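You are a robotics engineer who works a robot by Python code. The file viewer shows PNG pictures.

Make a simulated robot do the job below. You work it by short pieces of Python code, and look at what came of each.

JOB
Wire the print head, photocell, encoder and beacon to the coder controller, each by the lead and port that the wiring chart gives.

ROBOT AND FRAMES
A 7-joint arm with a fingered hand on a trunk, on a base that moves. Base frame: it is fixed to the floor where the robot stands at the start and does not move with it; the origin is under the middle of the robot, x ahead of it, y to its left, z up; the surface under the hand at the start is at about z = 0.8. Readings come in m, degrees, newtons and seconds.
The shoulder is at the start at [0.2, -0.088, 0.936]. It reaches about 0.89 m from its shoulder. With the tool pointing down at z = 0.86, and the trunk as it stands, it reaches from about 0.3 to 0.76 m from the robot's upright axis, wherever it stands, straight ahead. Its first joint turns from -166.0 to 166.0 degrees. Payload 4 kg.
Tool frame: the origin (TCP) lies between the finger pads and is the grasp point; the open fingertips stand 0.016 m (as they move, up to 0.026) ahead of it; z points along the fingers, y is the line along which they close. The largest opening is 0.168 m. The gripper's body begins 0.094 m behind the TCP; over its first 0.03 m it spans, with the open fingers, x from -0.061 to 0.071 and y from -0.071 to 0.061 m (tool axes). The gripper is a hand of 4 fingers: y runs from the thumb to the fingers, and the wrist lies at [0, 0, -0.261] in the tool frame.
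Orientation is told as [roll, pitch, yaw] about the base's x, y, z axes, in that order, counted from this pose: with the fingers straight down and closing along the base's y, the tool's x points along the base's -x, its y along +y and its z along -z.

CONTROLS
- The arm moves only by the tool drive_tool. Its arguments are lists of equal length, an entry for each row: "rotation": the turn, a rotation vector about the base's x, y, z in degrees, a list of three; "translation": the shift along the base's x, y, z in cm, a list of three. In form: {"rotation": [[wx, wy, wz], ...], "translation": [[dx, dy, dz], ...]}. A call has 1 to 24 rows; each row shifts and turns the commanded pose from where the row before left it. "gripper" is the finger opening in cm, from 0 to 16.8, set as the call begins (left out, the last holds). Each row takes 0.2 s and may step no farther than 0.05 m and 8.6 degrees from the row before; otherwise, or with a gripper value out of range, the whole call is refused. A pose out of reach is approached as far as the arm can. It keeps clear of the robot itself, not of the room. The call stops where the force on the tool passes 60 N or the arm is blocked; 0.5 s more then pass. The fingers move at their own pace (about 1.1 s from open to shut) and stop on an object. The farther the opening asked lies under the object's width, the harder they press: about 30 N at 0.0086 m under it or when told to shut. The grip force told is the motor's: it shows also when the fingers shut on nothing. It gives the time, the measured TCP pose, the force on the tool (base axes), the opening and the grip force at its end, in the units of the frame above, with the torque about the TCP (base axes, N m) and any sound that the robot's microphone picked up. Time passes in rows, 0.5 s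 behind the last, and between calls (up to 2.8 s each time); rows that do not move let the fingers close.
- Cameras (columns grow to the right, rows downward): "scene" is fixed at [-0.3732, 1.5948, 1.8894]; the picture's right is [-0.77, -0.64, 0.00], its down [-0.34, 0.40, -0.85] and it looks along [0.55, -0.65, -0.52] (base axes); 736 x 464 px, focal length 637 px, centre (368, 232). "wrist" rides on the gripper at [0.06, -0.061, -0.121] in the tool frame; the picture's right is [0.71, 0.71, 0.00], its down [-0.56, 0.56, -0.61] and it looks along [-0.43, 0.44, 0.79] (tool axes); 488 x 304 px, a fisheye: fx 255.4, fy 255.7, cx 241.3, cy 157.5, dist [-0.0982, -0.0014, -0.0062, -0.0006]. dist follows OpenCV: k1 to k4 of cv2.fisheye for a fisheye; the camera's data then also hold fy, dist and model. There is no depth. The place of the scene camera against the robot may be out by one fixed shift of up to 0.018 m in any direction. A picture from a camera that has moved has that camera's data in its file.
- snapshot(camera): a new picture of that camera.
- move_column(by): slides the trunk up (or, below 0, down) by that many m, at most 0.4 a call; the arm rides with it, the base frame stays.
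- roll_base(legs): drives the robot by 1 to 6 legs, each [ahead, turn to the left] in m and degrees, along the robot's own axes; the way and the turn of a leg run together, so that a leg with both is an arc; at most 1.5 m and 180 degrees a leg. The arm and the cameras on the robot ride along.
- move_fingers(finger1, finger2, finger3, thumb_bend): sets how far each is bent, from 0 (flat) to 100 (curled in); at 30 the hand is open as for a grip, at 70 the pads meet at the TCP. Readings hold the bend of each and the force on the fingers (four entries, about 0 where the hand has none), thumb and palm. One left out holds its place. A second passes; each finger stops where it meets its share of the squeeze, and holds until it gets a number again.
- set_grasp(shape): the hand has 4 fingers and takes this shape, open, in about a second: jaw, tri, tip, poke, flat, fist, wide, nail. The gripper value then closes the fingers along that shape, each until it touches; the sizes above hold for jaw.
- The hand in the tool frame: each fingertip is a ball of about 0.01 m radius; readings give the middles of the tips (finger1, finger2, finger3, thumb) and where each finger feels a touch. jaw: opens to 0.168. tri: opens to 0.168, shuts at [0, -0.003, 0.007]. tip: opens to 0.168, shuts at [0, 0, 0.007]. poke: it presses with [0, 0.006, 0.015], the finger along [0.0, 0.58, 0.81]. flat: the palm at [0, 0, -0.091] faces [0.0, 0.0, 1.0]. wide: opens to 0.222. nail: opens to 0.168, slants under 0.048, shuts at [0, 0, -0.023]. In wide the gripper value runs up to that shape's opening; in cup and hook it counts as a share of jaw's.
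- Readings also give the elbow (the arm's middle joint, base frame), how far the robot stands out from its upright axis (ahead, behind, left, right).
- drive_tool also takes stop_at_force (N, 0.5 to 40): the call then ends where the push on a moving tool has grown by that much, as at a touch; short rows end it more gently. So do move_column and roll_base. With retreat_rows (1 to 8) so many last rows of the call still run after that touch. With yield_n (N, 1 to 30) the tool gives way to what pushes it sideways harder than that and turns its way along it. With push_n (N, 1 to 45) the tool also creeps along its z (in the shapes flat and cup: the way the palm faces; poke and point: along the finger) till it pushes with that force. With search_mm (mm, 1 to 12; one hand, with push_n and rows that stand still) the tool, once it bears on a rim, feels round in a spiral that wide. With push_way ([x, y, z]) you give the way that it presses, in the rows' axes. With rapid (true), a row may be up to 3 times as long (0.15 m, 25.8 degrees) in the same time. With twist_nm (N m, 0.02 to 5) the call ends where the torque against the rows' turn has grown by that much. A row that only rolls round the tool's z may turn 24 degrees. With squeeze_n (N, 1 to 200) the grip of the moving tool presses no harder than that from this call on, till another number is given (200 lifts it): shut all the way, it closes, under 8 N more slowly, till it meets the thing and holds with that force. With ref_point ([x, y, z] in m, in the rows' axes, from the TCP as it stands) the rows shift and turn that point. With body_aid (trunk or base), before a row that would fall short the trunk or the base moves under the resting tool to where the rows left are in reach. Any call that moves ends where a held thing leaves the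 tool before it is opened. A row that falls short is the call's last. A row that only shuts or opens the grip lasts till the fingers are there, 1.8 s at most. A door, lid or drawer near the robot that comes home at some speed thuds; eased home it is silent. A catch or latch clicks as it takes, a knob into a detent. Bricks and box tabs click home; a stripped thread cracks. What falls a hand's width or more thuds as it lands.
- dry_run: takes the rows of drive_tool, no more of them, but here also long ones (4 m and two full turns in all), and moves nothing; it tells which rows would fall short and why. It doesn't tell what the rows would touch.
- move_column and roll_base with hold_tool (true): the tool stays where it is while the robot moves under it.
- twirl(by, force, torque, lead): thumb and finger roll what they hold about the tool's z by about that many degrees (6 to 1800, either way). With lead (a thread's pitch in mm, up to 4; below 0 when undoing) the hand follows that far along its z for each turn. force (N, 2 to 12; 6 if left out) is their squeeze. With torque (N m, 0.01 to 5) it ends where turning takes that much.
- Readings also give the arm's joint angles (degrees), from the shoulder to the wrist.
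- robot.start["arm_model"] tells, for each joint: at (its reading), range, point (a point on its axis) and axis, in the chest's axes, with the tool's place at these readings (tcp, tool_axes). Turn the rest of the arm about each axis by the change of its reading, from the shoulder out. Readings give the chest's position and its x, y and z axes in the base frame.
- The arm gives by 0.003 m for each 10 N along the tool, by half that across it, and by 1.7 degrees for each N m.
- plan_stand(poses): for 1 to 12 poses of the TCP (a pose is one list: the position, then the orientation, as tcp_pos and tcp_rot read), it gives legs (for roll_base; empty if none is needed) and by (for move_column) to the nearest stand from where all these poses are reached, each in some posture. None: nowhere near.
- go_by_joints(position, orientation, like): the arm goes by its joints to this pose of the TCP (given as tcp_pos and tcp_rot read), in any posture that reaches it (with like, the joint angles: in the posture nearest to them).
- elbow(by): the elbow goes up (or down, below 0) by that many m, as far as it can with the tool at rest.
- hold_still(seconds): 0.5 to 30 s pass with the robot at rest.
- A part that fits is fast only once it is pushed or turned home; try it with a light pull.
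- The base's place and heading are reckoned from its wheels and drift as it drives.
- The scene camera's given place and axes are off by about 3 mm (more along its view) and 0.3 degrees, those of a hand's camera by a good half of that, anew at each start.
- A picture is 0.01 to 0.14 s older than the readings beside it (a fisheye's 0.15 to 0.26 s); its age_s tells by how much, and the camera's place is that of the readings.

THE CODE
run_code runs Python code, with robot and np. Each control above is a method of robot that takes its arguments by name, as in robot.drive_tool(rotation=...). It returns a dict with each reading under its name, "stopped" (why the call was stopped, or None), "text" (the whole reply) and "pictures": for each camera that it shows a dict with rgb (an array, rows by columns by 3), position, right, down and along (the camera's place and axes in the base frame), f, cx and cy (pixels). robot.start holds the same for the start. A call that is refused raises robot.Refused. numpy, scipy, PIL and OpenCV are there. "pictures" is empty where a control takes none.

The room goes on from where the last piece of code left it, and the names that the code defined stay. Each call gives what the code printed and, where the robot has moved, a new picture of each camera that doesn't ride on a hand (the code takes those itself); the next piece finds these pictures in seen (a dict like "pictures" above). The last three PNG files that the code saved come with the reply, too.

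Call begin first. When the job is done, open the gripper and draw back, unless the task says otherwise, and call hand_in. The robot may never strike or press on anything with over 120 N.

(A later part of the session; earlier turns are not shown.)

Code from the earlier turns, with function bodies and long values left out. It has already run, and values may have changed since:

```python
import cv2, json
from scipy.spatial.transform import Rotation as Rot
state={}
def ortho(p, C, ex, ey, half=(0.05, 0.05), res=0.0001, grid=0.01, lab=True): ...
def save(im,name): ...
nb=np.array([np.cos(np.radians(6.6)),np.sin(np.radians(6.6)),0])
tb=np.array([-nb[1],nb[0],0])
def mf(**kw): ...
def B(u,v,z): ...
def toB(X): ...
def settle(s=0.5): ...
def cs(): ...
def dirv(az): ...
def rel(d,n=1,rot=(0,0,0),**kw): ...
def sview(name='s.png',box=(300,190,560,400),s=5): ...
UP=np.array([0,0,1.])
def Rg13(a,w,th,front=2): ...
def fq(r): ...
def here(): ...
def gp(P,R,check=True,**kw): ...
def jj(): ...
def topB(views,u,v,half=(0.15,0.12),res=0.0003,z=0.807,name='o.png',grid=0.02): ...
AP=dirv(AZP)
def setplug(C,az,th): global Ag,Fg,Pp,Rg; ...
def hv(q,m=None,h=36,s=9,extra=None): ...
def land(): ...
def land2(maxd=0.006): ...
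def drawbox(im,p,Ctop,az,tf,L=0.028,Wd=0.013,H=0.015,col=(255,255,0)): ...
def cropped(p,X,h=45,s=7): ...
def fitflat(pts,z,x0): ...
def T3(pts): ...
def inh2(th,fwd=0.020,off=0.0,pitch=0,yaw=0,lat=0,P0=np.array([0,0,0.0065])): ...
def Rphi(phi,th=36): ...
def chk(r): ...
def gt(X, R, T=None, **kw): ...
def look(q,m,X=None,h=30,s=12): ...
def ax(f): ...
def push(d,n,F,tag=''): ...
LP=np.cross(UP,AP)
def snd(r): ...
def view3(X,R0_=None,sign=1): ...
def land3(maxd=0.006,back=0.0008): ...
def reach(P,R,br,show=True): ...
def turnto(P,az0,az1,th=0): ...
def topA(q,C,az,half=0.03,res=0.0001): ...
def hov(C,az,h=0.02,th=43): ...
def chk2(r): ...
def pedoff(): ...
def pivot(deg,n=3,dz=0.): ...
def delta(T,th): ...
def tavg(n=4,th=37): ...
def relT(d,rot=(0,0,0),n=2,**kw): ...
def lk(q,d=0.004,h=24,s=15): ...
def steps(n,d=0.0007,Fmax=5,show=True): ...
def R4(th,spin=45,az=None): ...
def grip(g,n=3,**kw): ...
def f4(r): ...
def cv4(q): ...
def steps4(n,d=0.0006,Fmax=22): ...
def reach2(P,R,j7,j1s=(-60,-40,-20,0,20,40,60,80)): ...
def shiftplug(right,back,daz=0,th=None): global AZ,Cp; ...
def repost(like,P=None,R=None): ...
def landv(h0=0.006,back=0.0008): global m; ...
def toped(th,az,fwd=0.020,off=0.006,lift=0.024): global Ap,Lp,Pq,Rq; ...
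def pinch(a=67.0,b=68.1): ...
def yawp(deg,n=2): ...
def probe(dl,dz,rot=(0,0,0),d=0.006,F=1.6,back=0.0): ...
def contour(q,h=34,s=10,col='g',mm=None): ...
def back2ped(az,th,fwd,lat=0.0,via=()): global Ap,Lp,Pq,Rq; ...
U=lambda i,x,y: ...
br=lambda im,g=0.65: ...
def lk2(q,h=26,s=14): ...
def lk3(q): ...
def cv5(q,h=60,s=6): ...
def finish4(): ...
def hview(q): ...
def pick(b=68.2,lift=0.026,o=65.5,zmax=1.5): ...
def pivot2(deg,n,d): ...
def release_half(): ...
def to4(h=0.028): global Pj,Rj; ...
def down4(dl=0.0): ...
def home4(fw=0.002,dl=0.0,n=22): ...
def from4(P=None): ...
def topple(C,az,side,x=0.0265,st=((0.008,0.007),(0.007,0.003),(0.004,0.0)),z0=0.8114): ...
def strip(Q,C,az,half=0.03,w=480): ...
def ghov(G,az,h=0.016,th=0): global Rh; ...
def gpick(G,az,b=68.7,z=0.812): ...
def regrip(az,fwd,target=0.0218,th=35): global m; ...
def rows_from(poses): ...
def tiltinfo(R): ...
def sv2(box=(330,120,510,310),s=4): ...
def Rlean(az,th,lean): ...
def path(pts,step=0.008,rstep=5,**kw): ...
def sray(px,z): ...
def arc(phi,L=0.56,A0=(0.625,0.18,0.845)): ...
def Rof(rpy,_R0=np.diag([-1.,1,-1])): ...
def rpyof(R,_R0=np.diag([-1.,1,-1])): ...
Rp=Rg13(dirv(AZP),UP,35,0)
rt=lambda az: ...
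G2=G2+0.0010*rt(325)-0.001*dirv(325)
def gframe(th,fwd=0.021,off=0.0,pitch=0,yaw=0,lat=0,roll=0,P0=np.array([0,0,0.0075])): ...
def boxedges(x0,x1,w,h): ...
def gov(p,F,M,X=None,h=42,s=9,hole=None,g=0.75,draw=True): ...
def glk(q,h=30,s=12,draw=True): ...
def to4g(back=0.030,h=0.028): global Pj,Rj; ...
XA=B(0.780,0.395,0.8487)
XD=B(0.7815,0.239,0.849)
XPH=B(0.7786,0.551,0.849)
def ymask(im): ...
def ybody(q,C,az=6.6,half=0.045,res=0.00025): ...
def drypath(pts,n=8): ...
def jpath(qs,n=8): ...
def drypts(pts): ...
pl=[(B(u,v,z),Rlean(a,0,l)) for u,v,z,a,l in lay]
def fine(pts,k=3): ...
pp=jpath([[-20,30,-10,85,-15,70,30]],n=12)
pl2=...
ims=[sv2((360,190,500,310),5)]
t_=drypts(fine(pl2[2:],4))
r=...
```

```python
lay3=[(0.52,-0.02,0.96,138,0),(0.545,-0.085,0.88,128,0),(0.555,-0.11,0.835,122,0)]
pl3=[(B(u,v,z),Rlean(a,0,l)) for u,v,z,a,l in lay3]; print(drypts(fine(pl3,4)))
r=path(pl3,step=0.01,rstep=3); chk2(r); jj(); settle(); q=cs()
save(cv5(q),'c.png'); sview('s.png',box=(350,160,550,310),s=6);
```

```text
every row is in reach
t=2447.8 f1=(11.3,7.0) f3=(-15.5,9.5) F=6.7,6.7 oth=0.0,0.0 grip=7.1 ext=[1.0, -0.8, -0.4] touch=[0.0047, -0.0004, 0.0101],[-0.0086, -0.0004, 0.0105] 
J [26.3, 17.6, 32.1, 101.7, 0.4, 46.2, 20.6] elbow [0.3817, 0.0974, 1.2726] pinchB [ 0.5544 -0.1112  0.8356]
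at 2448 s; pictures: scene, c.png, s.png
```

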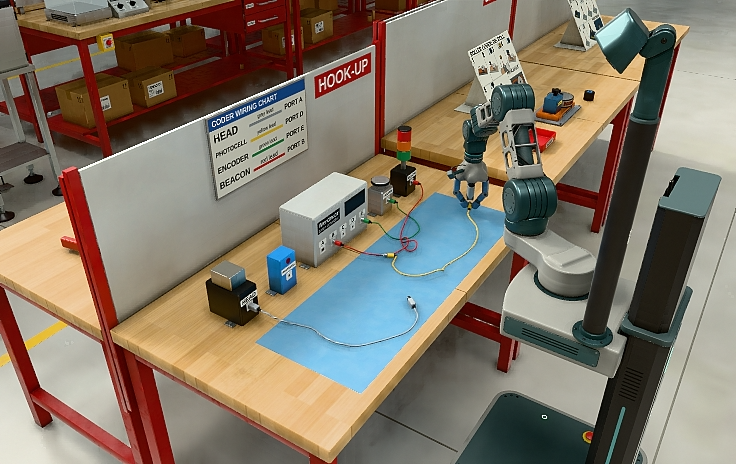

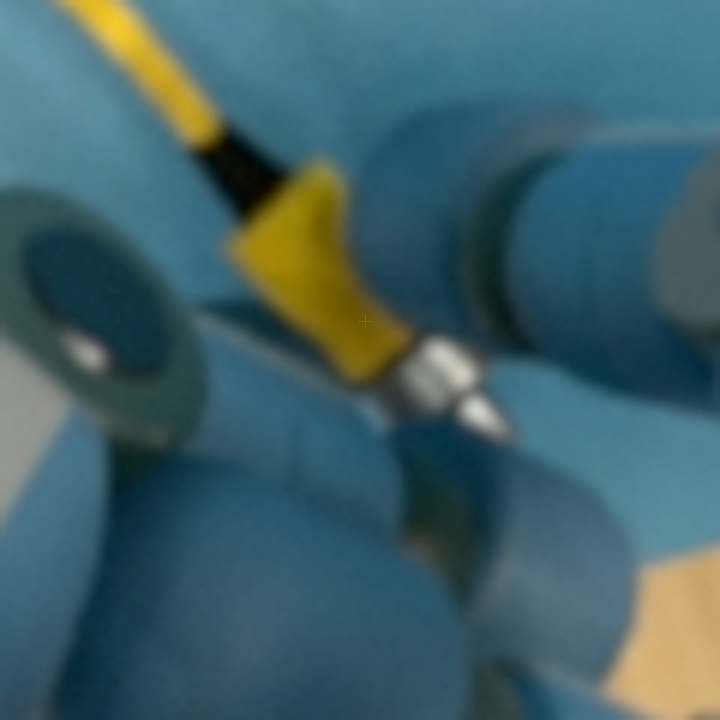

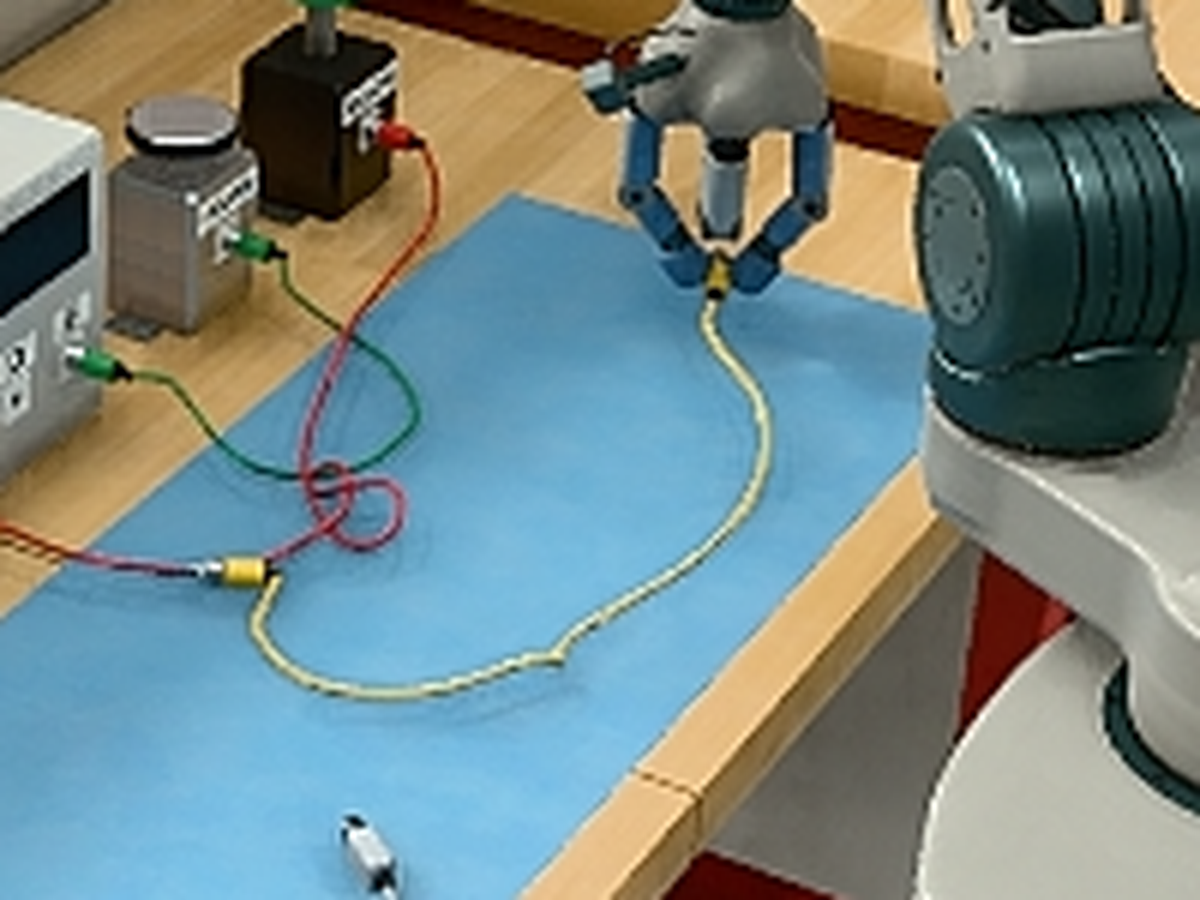

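```python
r=rel([0,0,-0.016],n=6,stop_at_force=2); fq(r); r=rel([0,0,-0.006],n=6,stop_at_force=1.5); fq(r); YD=here().copy(); YD[2]=0.807
r=mf(finger1=65,finger3=65); fq(r); settle(); q=cs(); ia=topA(q,YD,122,0.04); rel([0,0,0.08],n=4)
turnto(B(0.55,0.10,0.95),122,340)
gp(B(0.64,0.22,0.93),Rp); jj()
EST=dict(D=XD,A=XA,PHOTO=XPH); HVs={}
for k in EST:
    X_=EST[k]; HVs[k]=[]
    gp(X_-0.085*AP+[0,0,0.05],Rp); 
    for off in (-0.06*AP+0.012*LP+[0,0,0.025],-0.055*AP-0.015*LP+[0,0,0.022]):
        gp(X_+off,Rp,step=0.015); settle(); HVs[k].append(cs()); jj()
    gp(X_-0.085*AP+[0,0,0.05],Rp)
save(np.vstack([np.hstack([ortho(HVs[k][i],EST[k],-LP,-UP,half=(0.025,0.022),res=0.0001) for k in EST]) for i in range(2)]),'o.png'); save(br(ia),'c.png')
```

```text
t=2450.1 f1=(11.3,7.0) f3=(-15.5,9.5) F=6.6,6.7 oth=0.0,0.1 grip=6.9 ext=[0.6, -0.3, -0.3] touch=[0.0052, -0.0001, 0.0091],[-0.0079, 0.0, 0.01] 
t=2451.6 f1=(11.3,7.0) f3=(-15.5,9.5) F=6.8,6.7 oth=0.0,0.0 grip=6.9 ext=[-0.2, -0.3, 0.1] touch=[0.0053, -0.0002, 0.0088],[-0.0075, 0.0003, 0.0102] 
t=2452.7 f1=(20.6,6.5) f3=(-20.2,7.4) F=0.0,0.1 oth=0.0,0.1 grip=0.0 ext=[0.6, -1.0, -0.4] touch=None,None 
J [38.4, -31.2, 1.5, 119.6, 0.5, 58.8, -160.8] elbow [0.2713, 0.1657, 1.3344] pinchB [0.5504 0.0996 0.9502]
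J [37.9, -60.0, -0.5, 138.5, 12.6, 8.4, -163.8] elbow [0.2589, 0.1837, 1.3382] pinchB [0.6407 0.2202 0.9303]
J [36.3, -56.9, 23.1, 120.4, 11.5, 2.9, -163.7] elbow [0.3524, 0.2344, 1.3002] pinchB [0.7214 0.2499 0.8742]
J [38.8, -55.0, 24.1, 119.4, 8.8, 2.2, -167.7] elbow [0.358, 0.2187, 1.2975] pinchB [0.7278 0.2248 0.8698]
J [17.8, -58.0, 28.2, 112.9, 22.0, 9.7, -149.6] elbow [0.3584, 0.3364, 1.2908] pinchB [0.7202 0.4053 0.8738]
J [20.5, -57.2, 27.9, 114.2, 20.2, 7.7, -151.7] elbow [0.3589, 0.32, 1.292] pinchB [0.7262 0.3792 0.8703]
J [-1.7, -51.0, 39.5, 93.0, 29.2, 21.5, -145.0] elbow [0.3491, 0.4439, 1.255] pinchB [0.7197 0.5634 0.8742]
J [1.5, -51.8, 37.7, 96.9, 27.7, 18.9, -145.5] elbow [0.3562, 0.4249, 1.2597] pinchB [0.7234 0.535  0.8703]
at 2481 s; pictures: scene, o.png, c.png
```

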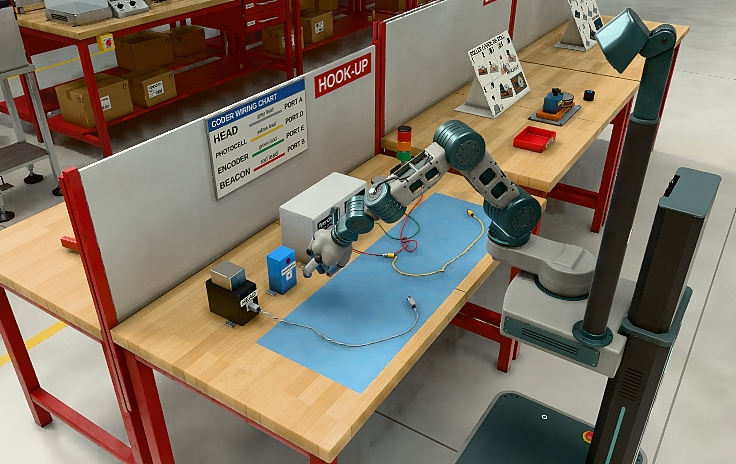

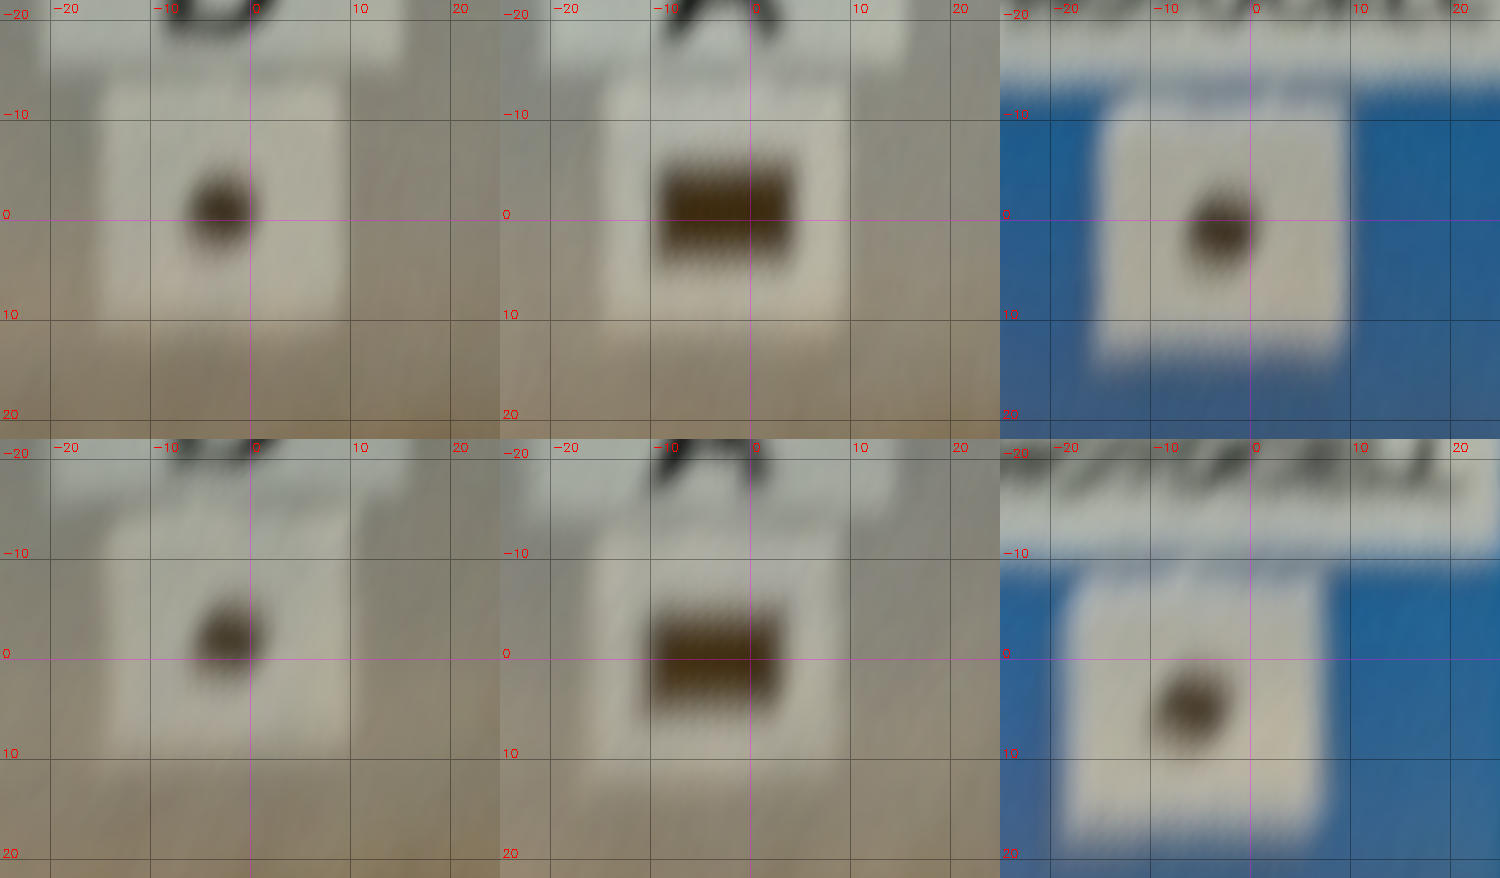

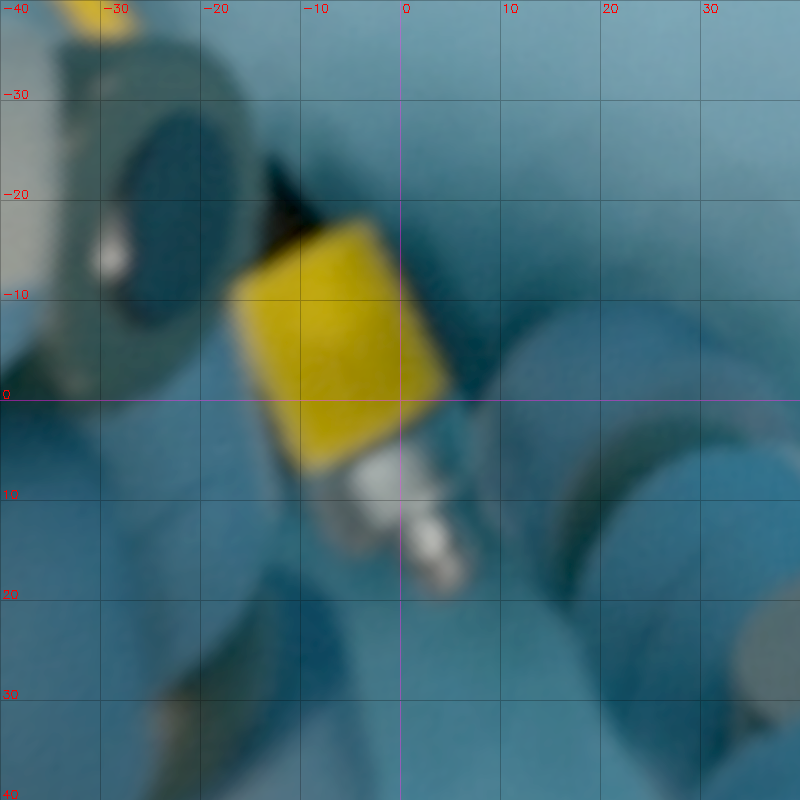

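```python
XD=XD+0.003*LP+0.0004*AP; XA=XA+0.003*LP; XPH=XPH+0.003*LP-0.0012*AP
YP=B(0.622,0.285,0.807)
gp(B(0.62,0.42,0.93),Rg13(dirv(320),UP,0,0)); turnto(B(0.61,0.30,0.90),320,220)
Rh=Rg13(dirv(220),UP,0,0); gp(YP+[0,0,0.045],Rh); settle(); qa=cs(); jj()
gp(YP+0.03*dirv(40)+[0,0,0.04],Rh); settle(); qb=cs()
topB([qa,qb],0.622,0.285,half=(0.06,0.06),res=0.00015,z=0.807,name='o.png',grid=0.01)
```

```text
J [11.8, -27.2, 14.0, 114.5, 0.4, 51.8, -18.0] elbow [0.3452, 0.2765, 1.3197] pinchB [0.6074 0.2991 0.9005]
J [13.0, -26.0, 22.1, 114.3, 0.1, 43.5, -20.3] elbow [0.3757, 0.2785, 1.3028] pinchB [0.6223 0.285  0.8521]
at 2492 s; pictures: scene, o.png
```

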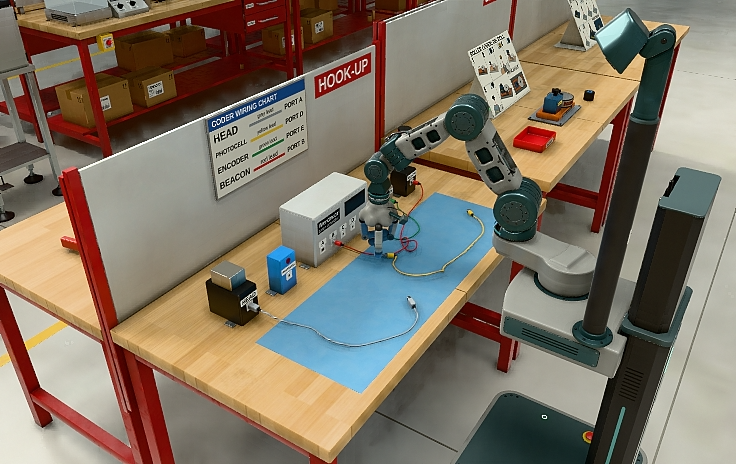

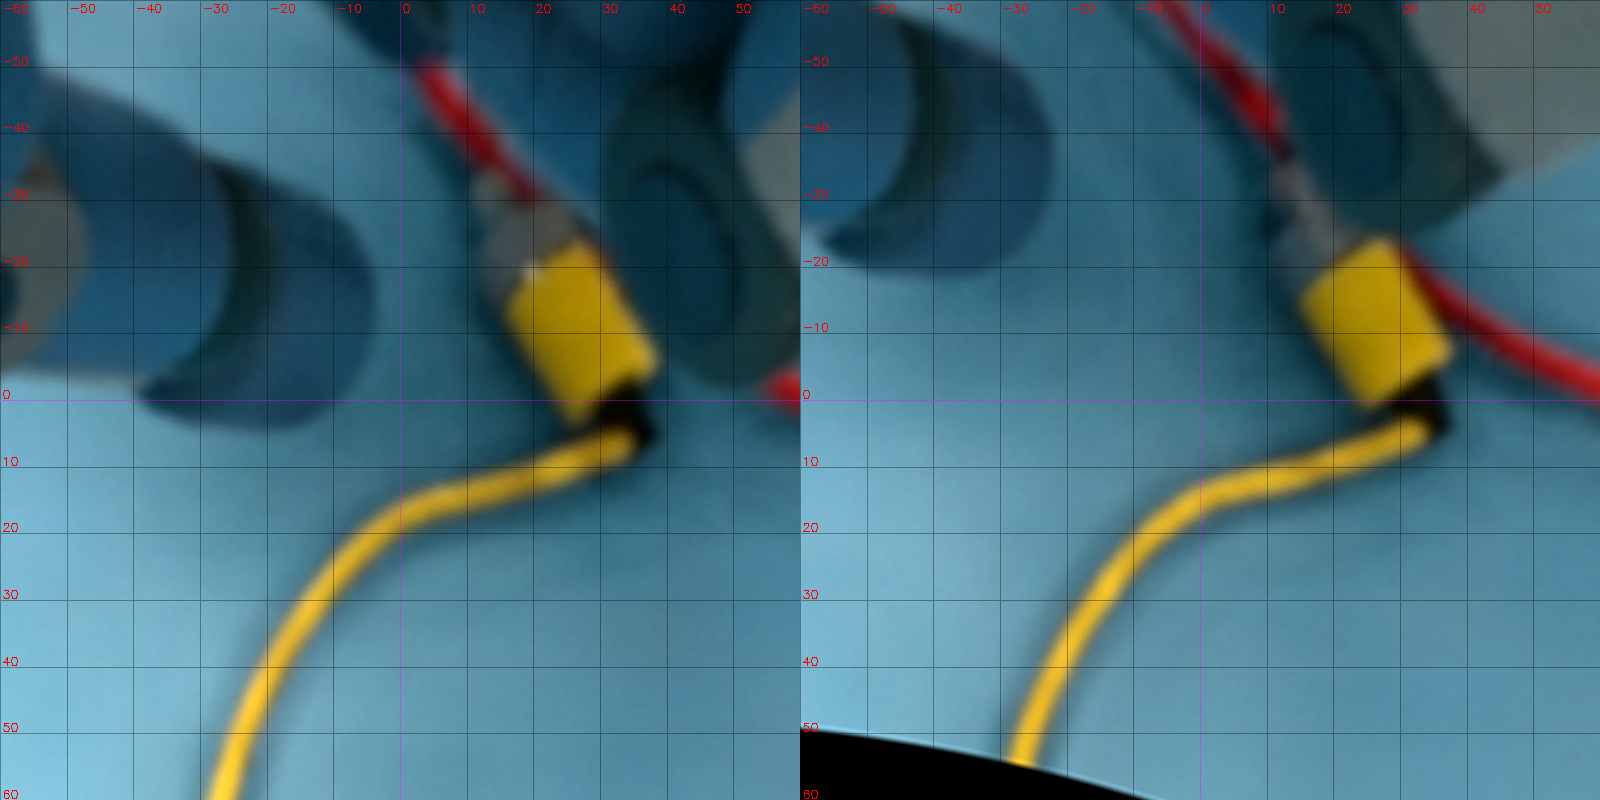

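```python
YP=B(0.633,0.259,0.807); azp=37.6
Ag=dirv(azp+180); Rg=Rg13(Ag,UP,0,0); Pp=YP.copy(); Pp[2]=0.8105
mf(finger1=65.5,finger3=65.5)
gp(Pp+[0,0,0.03],Rg); gp(Pp+[0,0,0.014],Rg,step=0.006); settle(); q0=cs(); r=rel([0,0,-0.009],n=9,stop_at_force=1.6); fq(r); land3(0.008,0.0005); qa=cs()
save(np.hstack([cv5(q0),cv5(qa)]),'c.png')
```

```text
t=2497.6 f1=(20.6,6.5) f3=(-20.2,7.4) F=0.0,0.0 oth=0.0,0.0 grip=0.1 ext=[0.3, -0.4, -0.1] touch=None,None 
t=2500.6 f1=(21.0,5.7) f3=(-20.2,7.4) F=0.1,0.1 oth=0.0,0.0 grip=0.0 ext=[-0.3, 0.5, 0.2] touch=None,None stopped in row 12: the force on the tool changed by as much as was asked; the commanded pose now lies on the row's line, as far along as the tool got
t=2501.6 f1=(20.2,6.2) f3=(-20.2,7.4) F=0.0,0.0 oth=0.0,0.1 grip=0.0 ext=[1.0, 0.8, -0.2] touch=None,None 
landed [-1.7  0.2  0.1]
at 2502 s; pictures: scene, c.png
```

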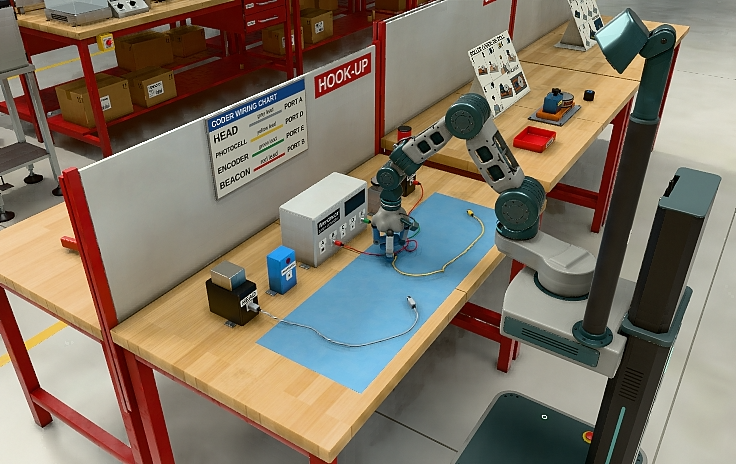

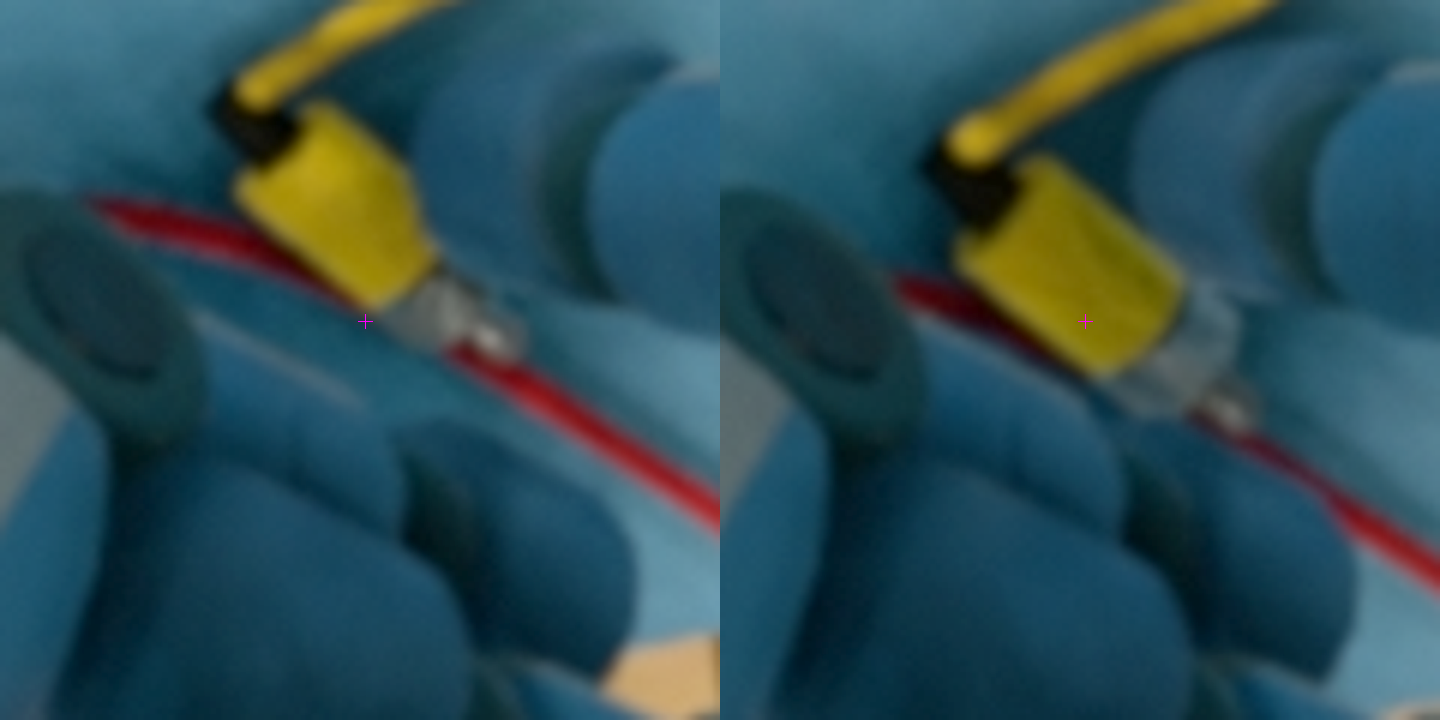

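```python
r=pinch(67.2,68.3); r=rel([0,0,0.004],n=2); chk2(r); r=rel([0,0,0.025]+0.004*tb-0.004*nb,n=4); chk2(r); qa=cs()
r=path([(B(0.60,0.35,0.845),Rg13(dirv(190),UP,0,0)),(B(0.575,0.41,0.84),Rg13(dirv(155),UP,0,0)),(B(0.58,0.41,0.82),Rg13(dirv(155),UP,0,0))],step=0.01,rstep=4); chk2(r)
r=rel([0,0,-0.010],n=10,stop_at_force=1.6); fq(r); YP=here().copy(); YP[2]=0.807; qb=cs()
r=rel([0,0,0.0004]); r=mf(finger1=65,finger3=65); fq(r); settle(); qc=cs(); rel([0,0,0.05],n=4)
save(np.hstack([cv5(qa,s=4),cv5(qb,s=4),cv2.resize(br(topA(qc,YP,155,0.035)),(480,480))]),'c.png'); print(toB(YP))
sview('s.png',box=(320,190,520,360),s=6);
```

```text
t=2502.5 f1=(16.0,6.4) f3=(-16.4,6.6) F=0.0,0.0 oth=0.1,0.0 grip=0.1 ext=[0.0, -0.1, -0.4] touch=None,None 
t=2503.6 f1=(14.0,7.2) f3=(-14.4,6.9) F=3.5,2.7 oth=0.0,0.0 grip=3.0 ext=[-0.4, 0.7, 1.3] touch=[0.0061, -0.0004, 0.0094],[-0.0069, -0.0006, 0.0097] 
t=2504.4 f1=(14.4,6.8) f3=(-14.4,6.9) F=2.9,2.7 oth=0.0,0.1 grip=2.4 ext=[0.1, 0.3, -0.4] touch=[0.0065, -0.0003, 0.0091],[-0.0069, -0.0002, 0.0098] 
t=2505.7 f1=(14.4,6.8) f3=(-14.4,6.9) F=2.7,2.7 oth=0.0,0.0 grip=3.1 ext=[0.3, 0.5, -0.6] touch=[0.0066, 0.0002, 0.0095],[-0.0069, 0.0001, 0.009] 
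t=2510.5 f1=(14.4,6.8) f3=(-14.4,6.9) F=2.9,2.7 oth=0.0,0.1 grip=2.4 ext=[-0.7, -0.3, -0.8] touch=[0.0062, 0.0005, 0.0096],[-0.0075, 0.0002, 0.0091] 
t=2513.2 f1=(14.4,6.8) f3=(-14.4,6.9) F=3.1,3.2 oth=0.0,0.1 grip=3.4 ext=[0.9, 0.7, 0.3] touch=[0.0059, 0.0002, 0.0087],[-0.0063, -0.0005, 0.0094] stopped in row 10: the force on the tool changed by as much as was asked; the commanded pose now lies on the row's line, as far along as the tool got
t=2514.4 f1=(20.0,6.0) f3=(-19.8,6.6) F=0.1,0.0 oth=0.0,0.0 grip=0.0 ext=[0.1, 0.1, 0.4] touch=None,None 
[0.5806 0.4098 0.807 ]
at 2516 s; pictures: scene, c.png, s.png
```

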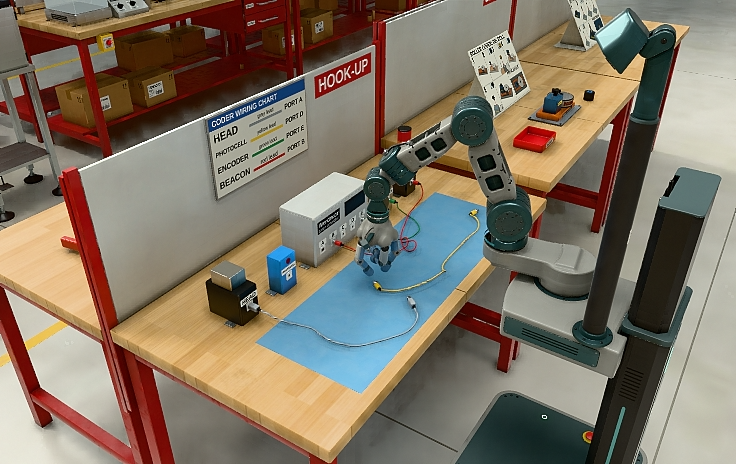

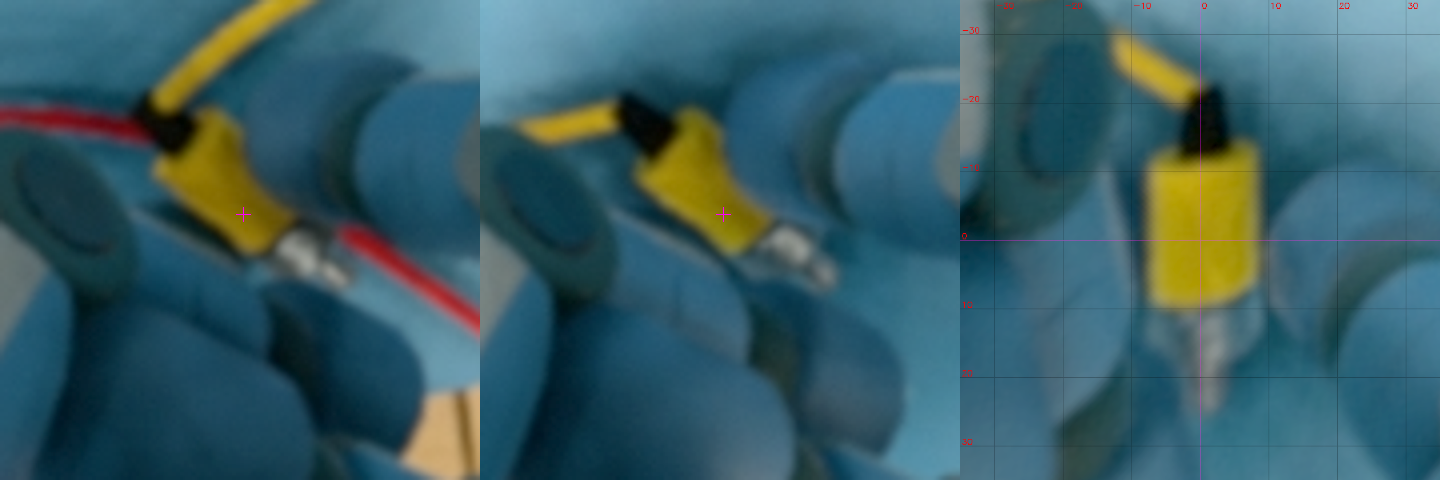

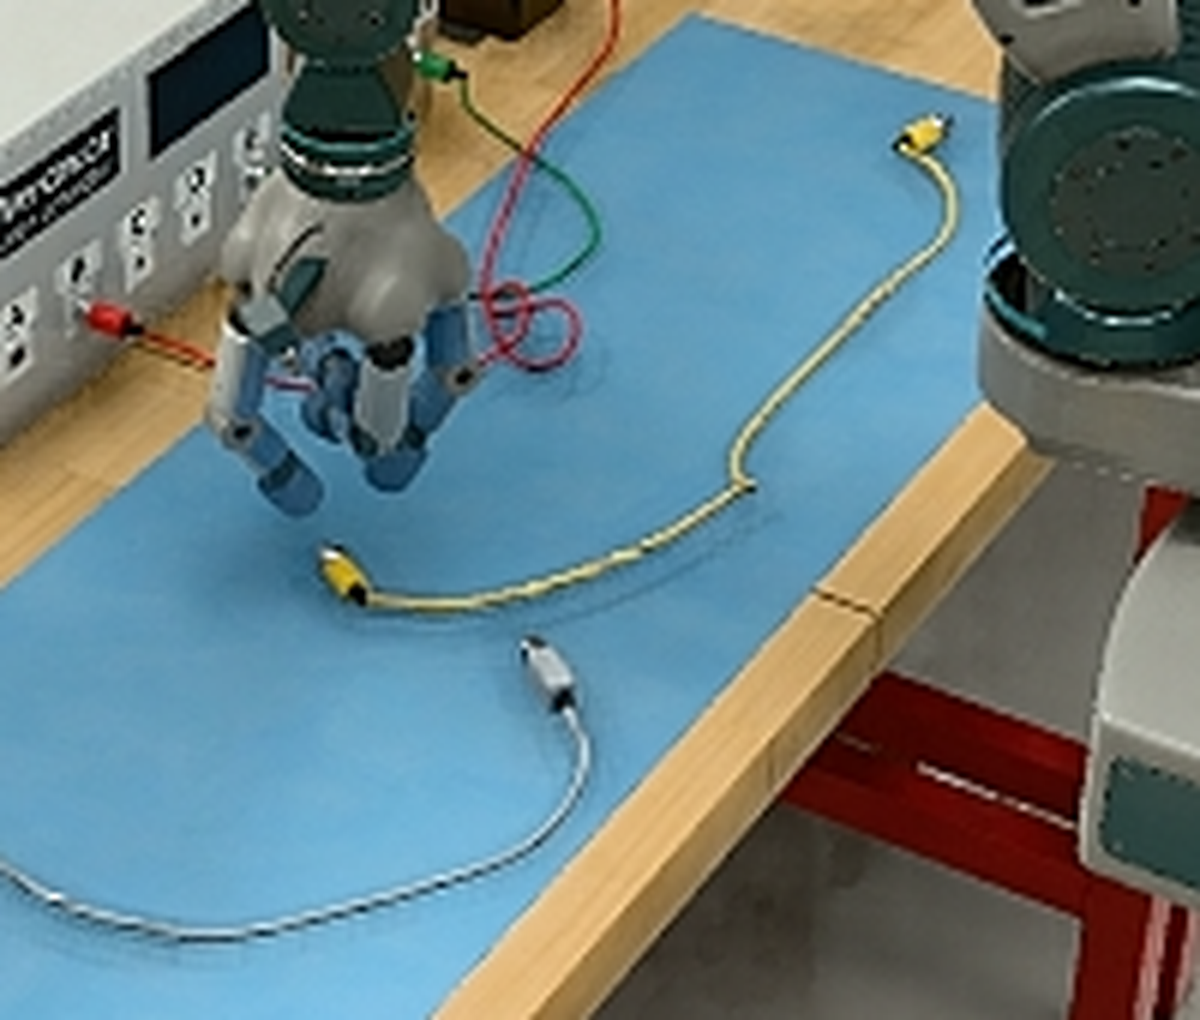

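```python
turnto(B(0.53,0.42,0.89),155,325)
G2=G2+0.003*LP; mf(finger1=66,finger3=66)
q=ghov(G2,325,h=0.014)
```

```text
J [8.8, -47.8, 11.1, 120.8, 0.1, 47.9, -99.2] elbow [0.3128, 0.3103, 1.3241] pinchB [0.5304 0.4199 0.8908]
J [6.5, -54.6, 11.6, 136.4, -0.6, 32.3, -89.7] elbow [0.3027, 0.326, 1.3262] pinchB [0.4565 0.4266 0.8304]
at 2527 s; pictures: scene, c.png
```

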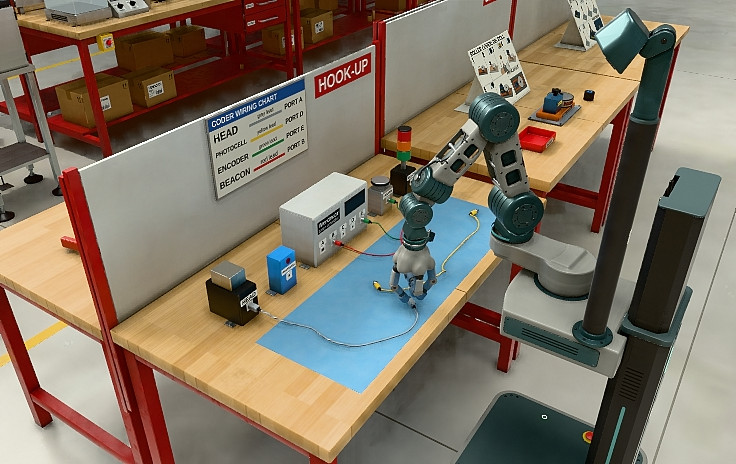

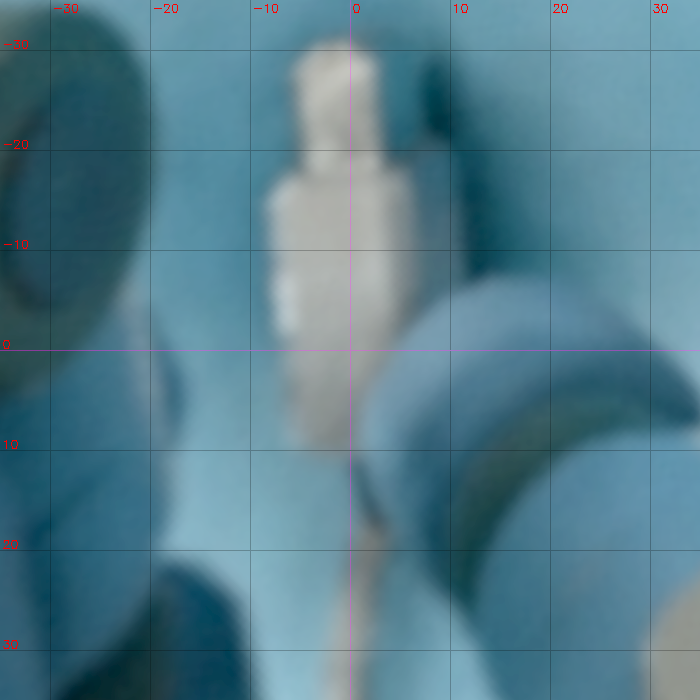

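```python
G2=G2-0.0013*rt(325)+0.0035*dirv(325)
gp(G2+[0,0,0.010],Rg13(dirv(325),UP,0,0),step=0.005)
gpick(G2,325,b=68.7,z=0.8128)
r=path([(B(0.52,0.49,0.845),Rg13(dirv(332),UP,0,0)),(B(0.56,0.525,0.838),Rg13(dirv(340),UP,0,0)),(B(0.56,0.525,0.819),Rg13(dirv(340),UP,0,0))],step=0.01,rstep=4); chk2(r)
r=rel([0,0,-0.008],n=10,stop_at_force=1.6); fq(r); G2=here().copy(); G2[2]=0.8165
r=rel([0,0,0.0004]); r=mf(finger1=65.5,finger3=65.5); fq(r); rel([0,0,0.016],n=3); settle(); q=cs(); ia=topA(q,G2,340,0.035); jj(); print(toB(G2))
rel([0,0,0.03],n=2)
azp=335; YP=YP+0.001*dirv(155)
q=hov(YP+0.004*dirv(azp),azp,h=0.016,th=1); ib=topA(q,YP,azp,0.035)
save(br(np.hstack([ia,ib])),'c.png'); sview('s.png',box=(240,230,480,390),s=5);
```

```text
t=2529.6 f1=(18.8,6.2) f3=(-18.3,6.0) F=0.1,0.1 oth=0.2,0.0 grip=0.1 ext=[0.5, 0.2, -0.5] touch=None,None 
t=2530.5 f1=(14.8,7.1) f3=(-15.9,5.6) F=0.3,0.1 oth=0.0,0.0 grip=0.7 ext=[0.8, -0.6, 0.3] touch=None,None 
t=2531.5 f1=(15.2,8.2) f3=(-13.6,7.8) F=5.0,4.7 oth=0.0,0.1 grip=4.9 ext=[0.5, -0.1, 0.6] touch=[0.0058, 0.0006, 0.0083],[-0.0069, -0.0006, 0.0078] 
t=2532.3 f1=(13.4,6.4) f3=(-14.5,6.9) F=4.8,4.8 oth=0.1,0.0 grip=4.6 ext=[0.0, 0.6, -0.1] touch=[0.007, 0.0002, 0.0064],[-0.008, 0.0004, 0.0073] 
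t=2533.3 f1=(13.4,6.4) f3=(-14.5,6.9) F=4.9,4.9 oth=0.1,0.0 grip=4.7 ext=[-0.2, 0.1, 0.3] touch=[0.0057, 0.0001, 0.0067],[-0.0085, -0.0003, 0.0073] 
t=2537.6 f1=(13.4,6.4) f3=(-14.5,6.9) F=4.7,4.8 oth=0.0,0.1 grip=5.0 ext=[0.6, -0.4, -0.1] touch=[0.0063, 0.0003, 0.0073],[-0.008, -0.0006, 0.0073] 
t=2539.7 f1=(13.4,6.4) f3=(-14.5,6.9) F=5.2,4.9 oth=0.1,0.0 grip=5.2 ext=[-0.6, -0.2, 0.5] touch=[0.0075, 0.0002, 0.0072],[-0.0074, 0.0004, 0.0074] stopped in row 8: the force on the tool changed by as much as was asked; the commanded pose now lies on the row's line, as far along as the tool got
t=2540.8 f1=(20.6,5.9) f3=(-20.1,7.2) F=0.0,0.1 oth=0.0,0.0 grip=0.0 ext=[-0.1, 0.7, -0.4] touch=None,None 
J [-1.3, -43.2, 31.7, 103.9, -0.4, 44.2, -108.3] elbow [0.3554, 0.4104, 1.2782] pinchB [0.5595 0.5257 0.8299]
[0.5603 0.526  0.8165]
J [9.4, -42.9, 26.3, 114.2, 1.4, 39.2, -115.6] elbow [0.3643, 0.3429, 1.2915] pinchB [0.5829 0.4075 0.8263]
t=2545.9 f1=(20.6,5.9) f3=(-20.1,7.2) F=0.1,0.0 oth=0.1,0.1 grip=0.0 ext=[-0.1, 0.0, -0.6] touch=None,None
at 2546 s; pictures: scene, c.png, s.png
```

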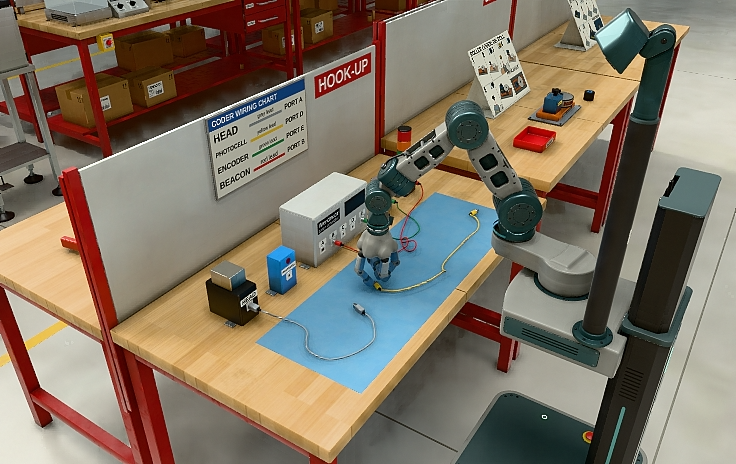

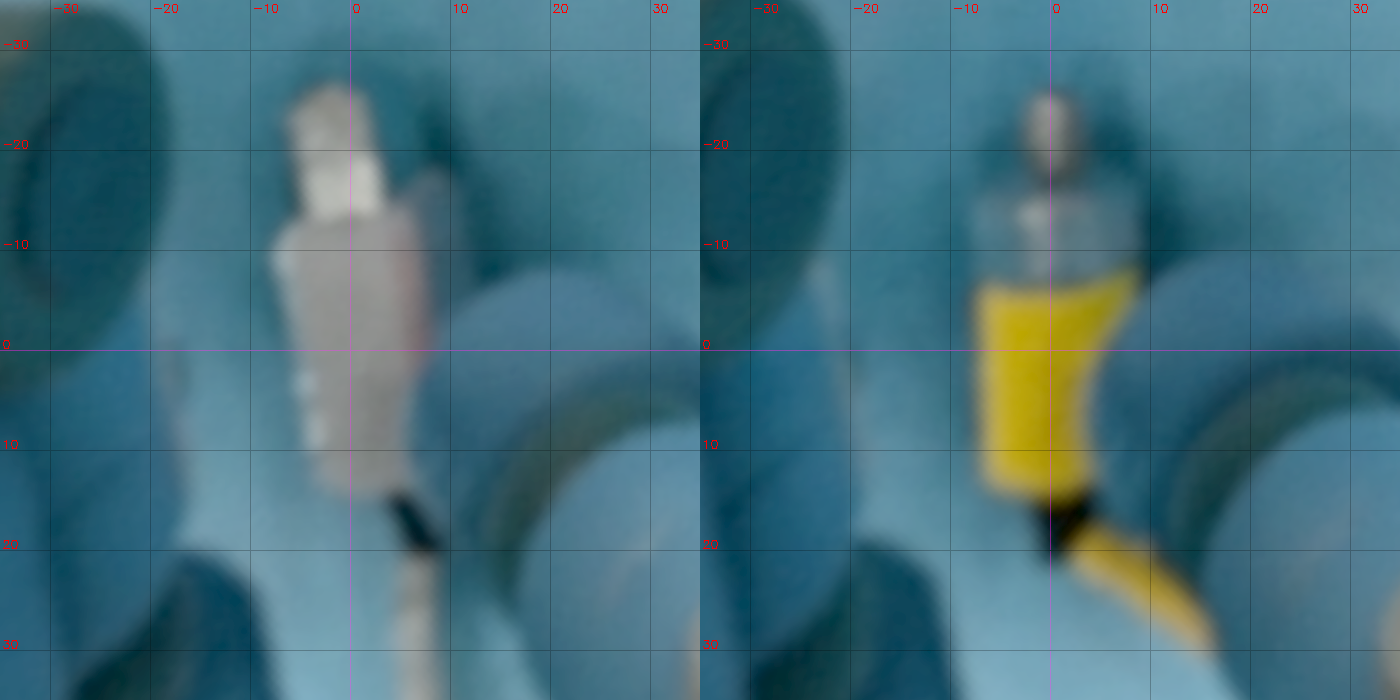

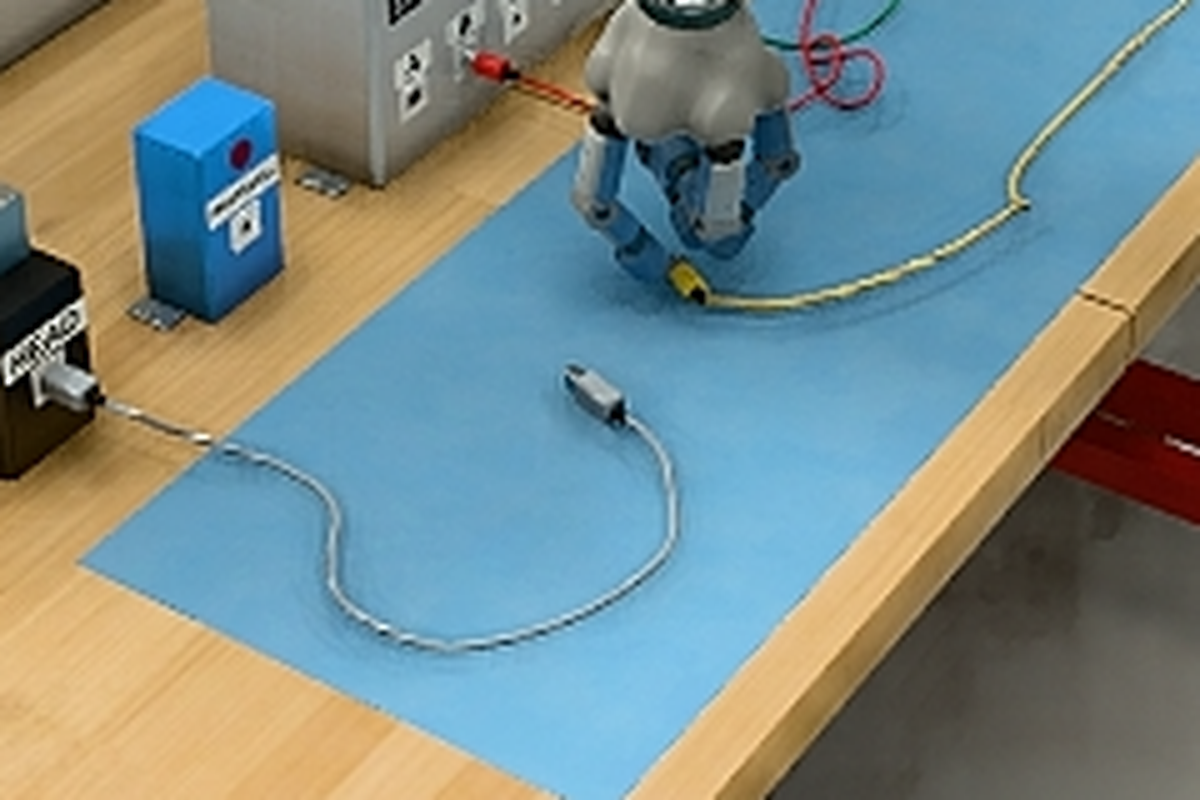

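```python
PED=G2-0.0005*dirv(340); PEDaz=345.5
setplug(YP-0.002*dirv(azp)+0.0003*rt(azp),azp,1)
q=pick(o=65.3,lift=0.03)
r=path([(B(0.65,0.50,0.85),Rg13(dirv(345),UP,1,0)),(B(0.675,0.62,0.85),Rg13(dirv(350),UP,1,0))],step=0.008,rstep=4); chk2(r); ims=[sv2((270,200,490,350),4)]
r=path([(B(0.62,0.56,0.85),Rg13(dirv(345.5),UP,2,0))],step=0.01); chk2(r); settle(); qa=cs(); ims.append(sv2((270,200,490,350),4))
save(np.hstack(ims),'s.png'); save(br(np.hstack([hv(q,inh2(1,fwd=0.020,off=0.0045),h=40,s=9),hv(qa,inh2(1,fwd=0.020,off=0.0045),h=40,s=9)])),'c.png')
```

```text
t=2551.4 f1=(20.6,5.9) f3=(-21.3,7.1) F=0.0,0.6 oth=0.0,0.0 grip=0.6 ext=[-0.6, 0.3, 0.9] touch=None,[-0.0205, 0.0061, 0.0182] stopped in row 11: the force on the tool changed by as much as was asked; the commanded pose now lies on the row's line, as far along as the tool got
t=2552.2 f1=(20.6,5.9) f3=(-19.4,6.6) F=0.0,0.0 oth=0.1,0.1 grip=0.0 ext=[-0.6, -0.3, 0.1] touch=None,None 
landed [-0.8 -1.  -0.1]
t=2553.1 f1=(16.0,6.3) f3=(-15.5,7.3) F=0.1,0.0 oth=0.0,0.0 grip=0.4 ext=[0.3, -0.7, 0.8] touch=None,None 
t=2554.3 f1=(13.8,8.0) f3=(-14.3,6.4) F=3.6,2.7 oth=0.0,0.0 grip=3.1 ext=[-0.4, 0.1, 1.6] touch=[0.0071, 0.0002, 0.0106],[-0.0067, 0.0001, 0.0097] 
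t=2555.0 f1=(13.8,8.0) f3=(-14.1,8.3) F=2.8,3.0 oth=0.0,0.1 grip=3.0 ext=[0.7, -0.4, -0.4] touch=[0.0067, -0.0001, 0.0112],[-0.0071, 0.0001, 0.0115] 
t=2556.3 f1=(13.8,8.0) f3=(-14.1,8.3) F=2.8,3.0 oth=0.0,0.0 grip=3.0 ext=[0.4, 0.2, 0.2] touch=[0.0065, -0.0001, 0.0113],[-0.0071, 0.0005, 0.0113] 
t=2563.8 f1=(13.8,8.0) f3=(-14.1,8.3) F=2.7,2.7 oth=0.0,0.1 grip=2.7 ext=[-0.3, -0.4, 0.1] touch=[0.007, 0.0002, 0.0112],[-0.0071, 0.0009, 0.0112] 
t=2566.2 f1=(13.8,7.3) f3=(-14.1,8.3) F=2.8,2.8 oth=0.0,0.0 grip=3.0 ext=[0.0, -0.3, -0.3] touch=[0.0063, 0.0001, 0.0105],[-0.0078, 0.0003, 0.0116]
at 2567 s; pictures: scene, s.png, c.png
```

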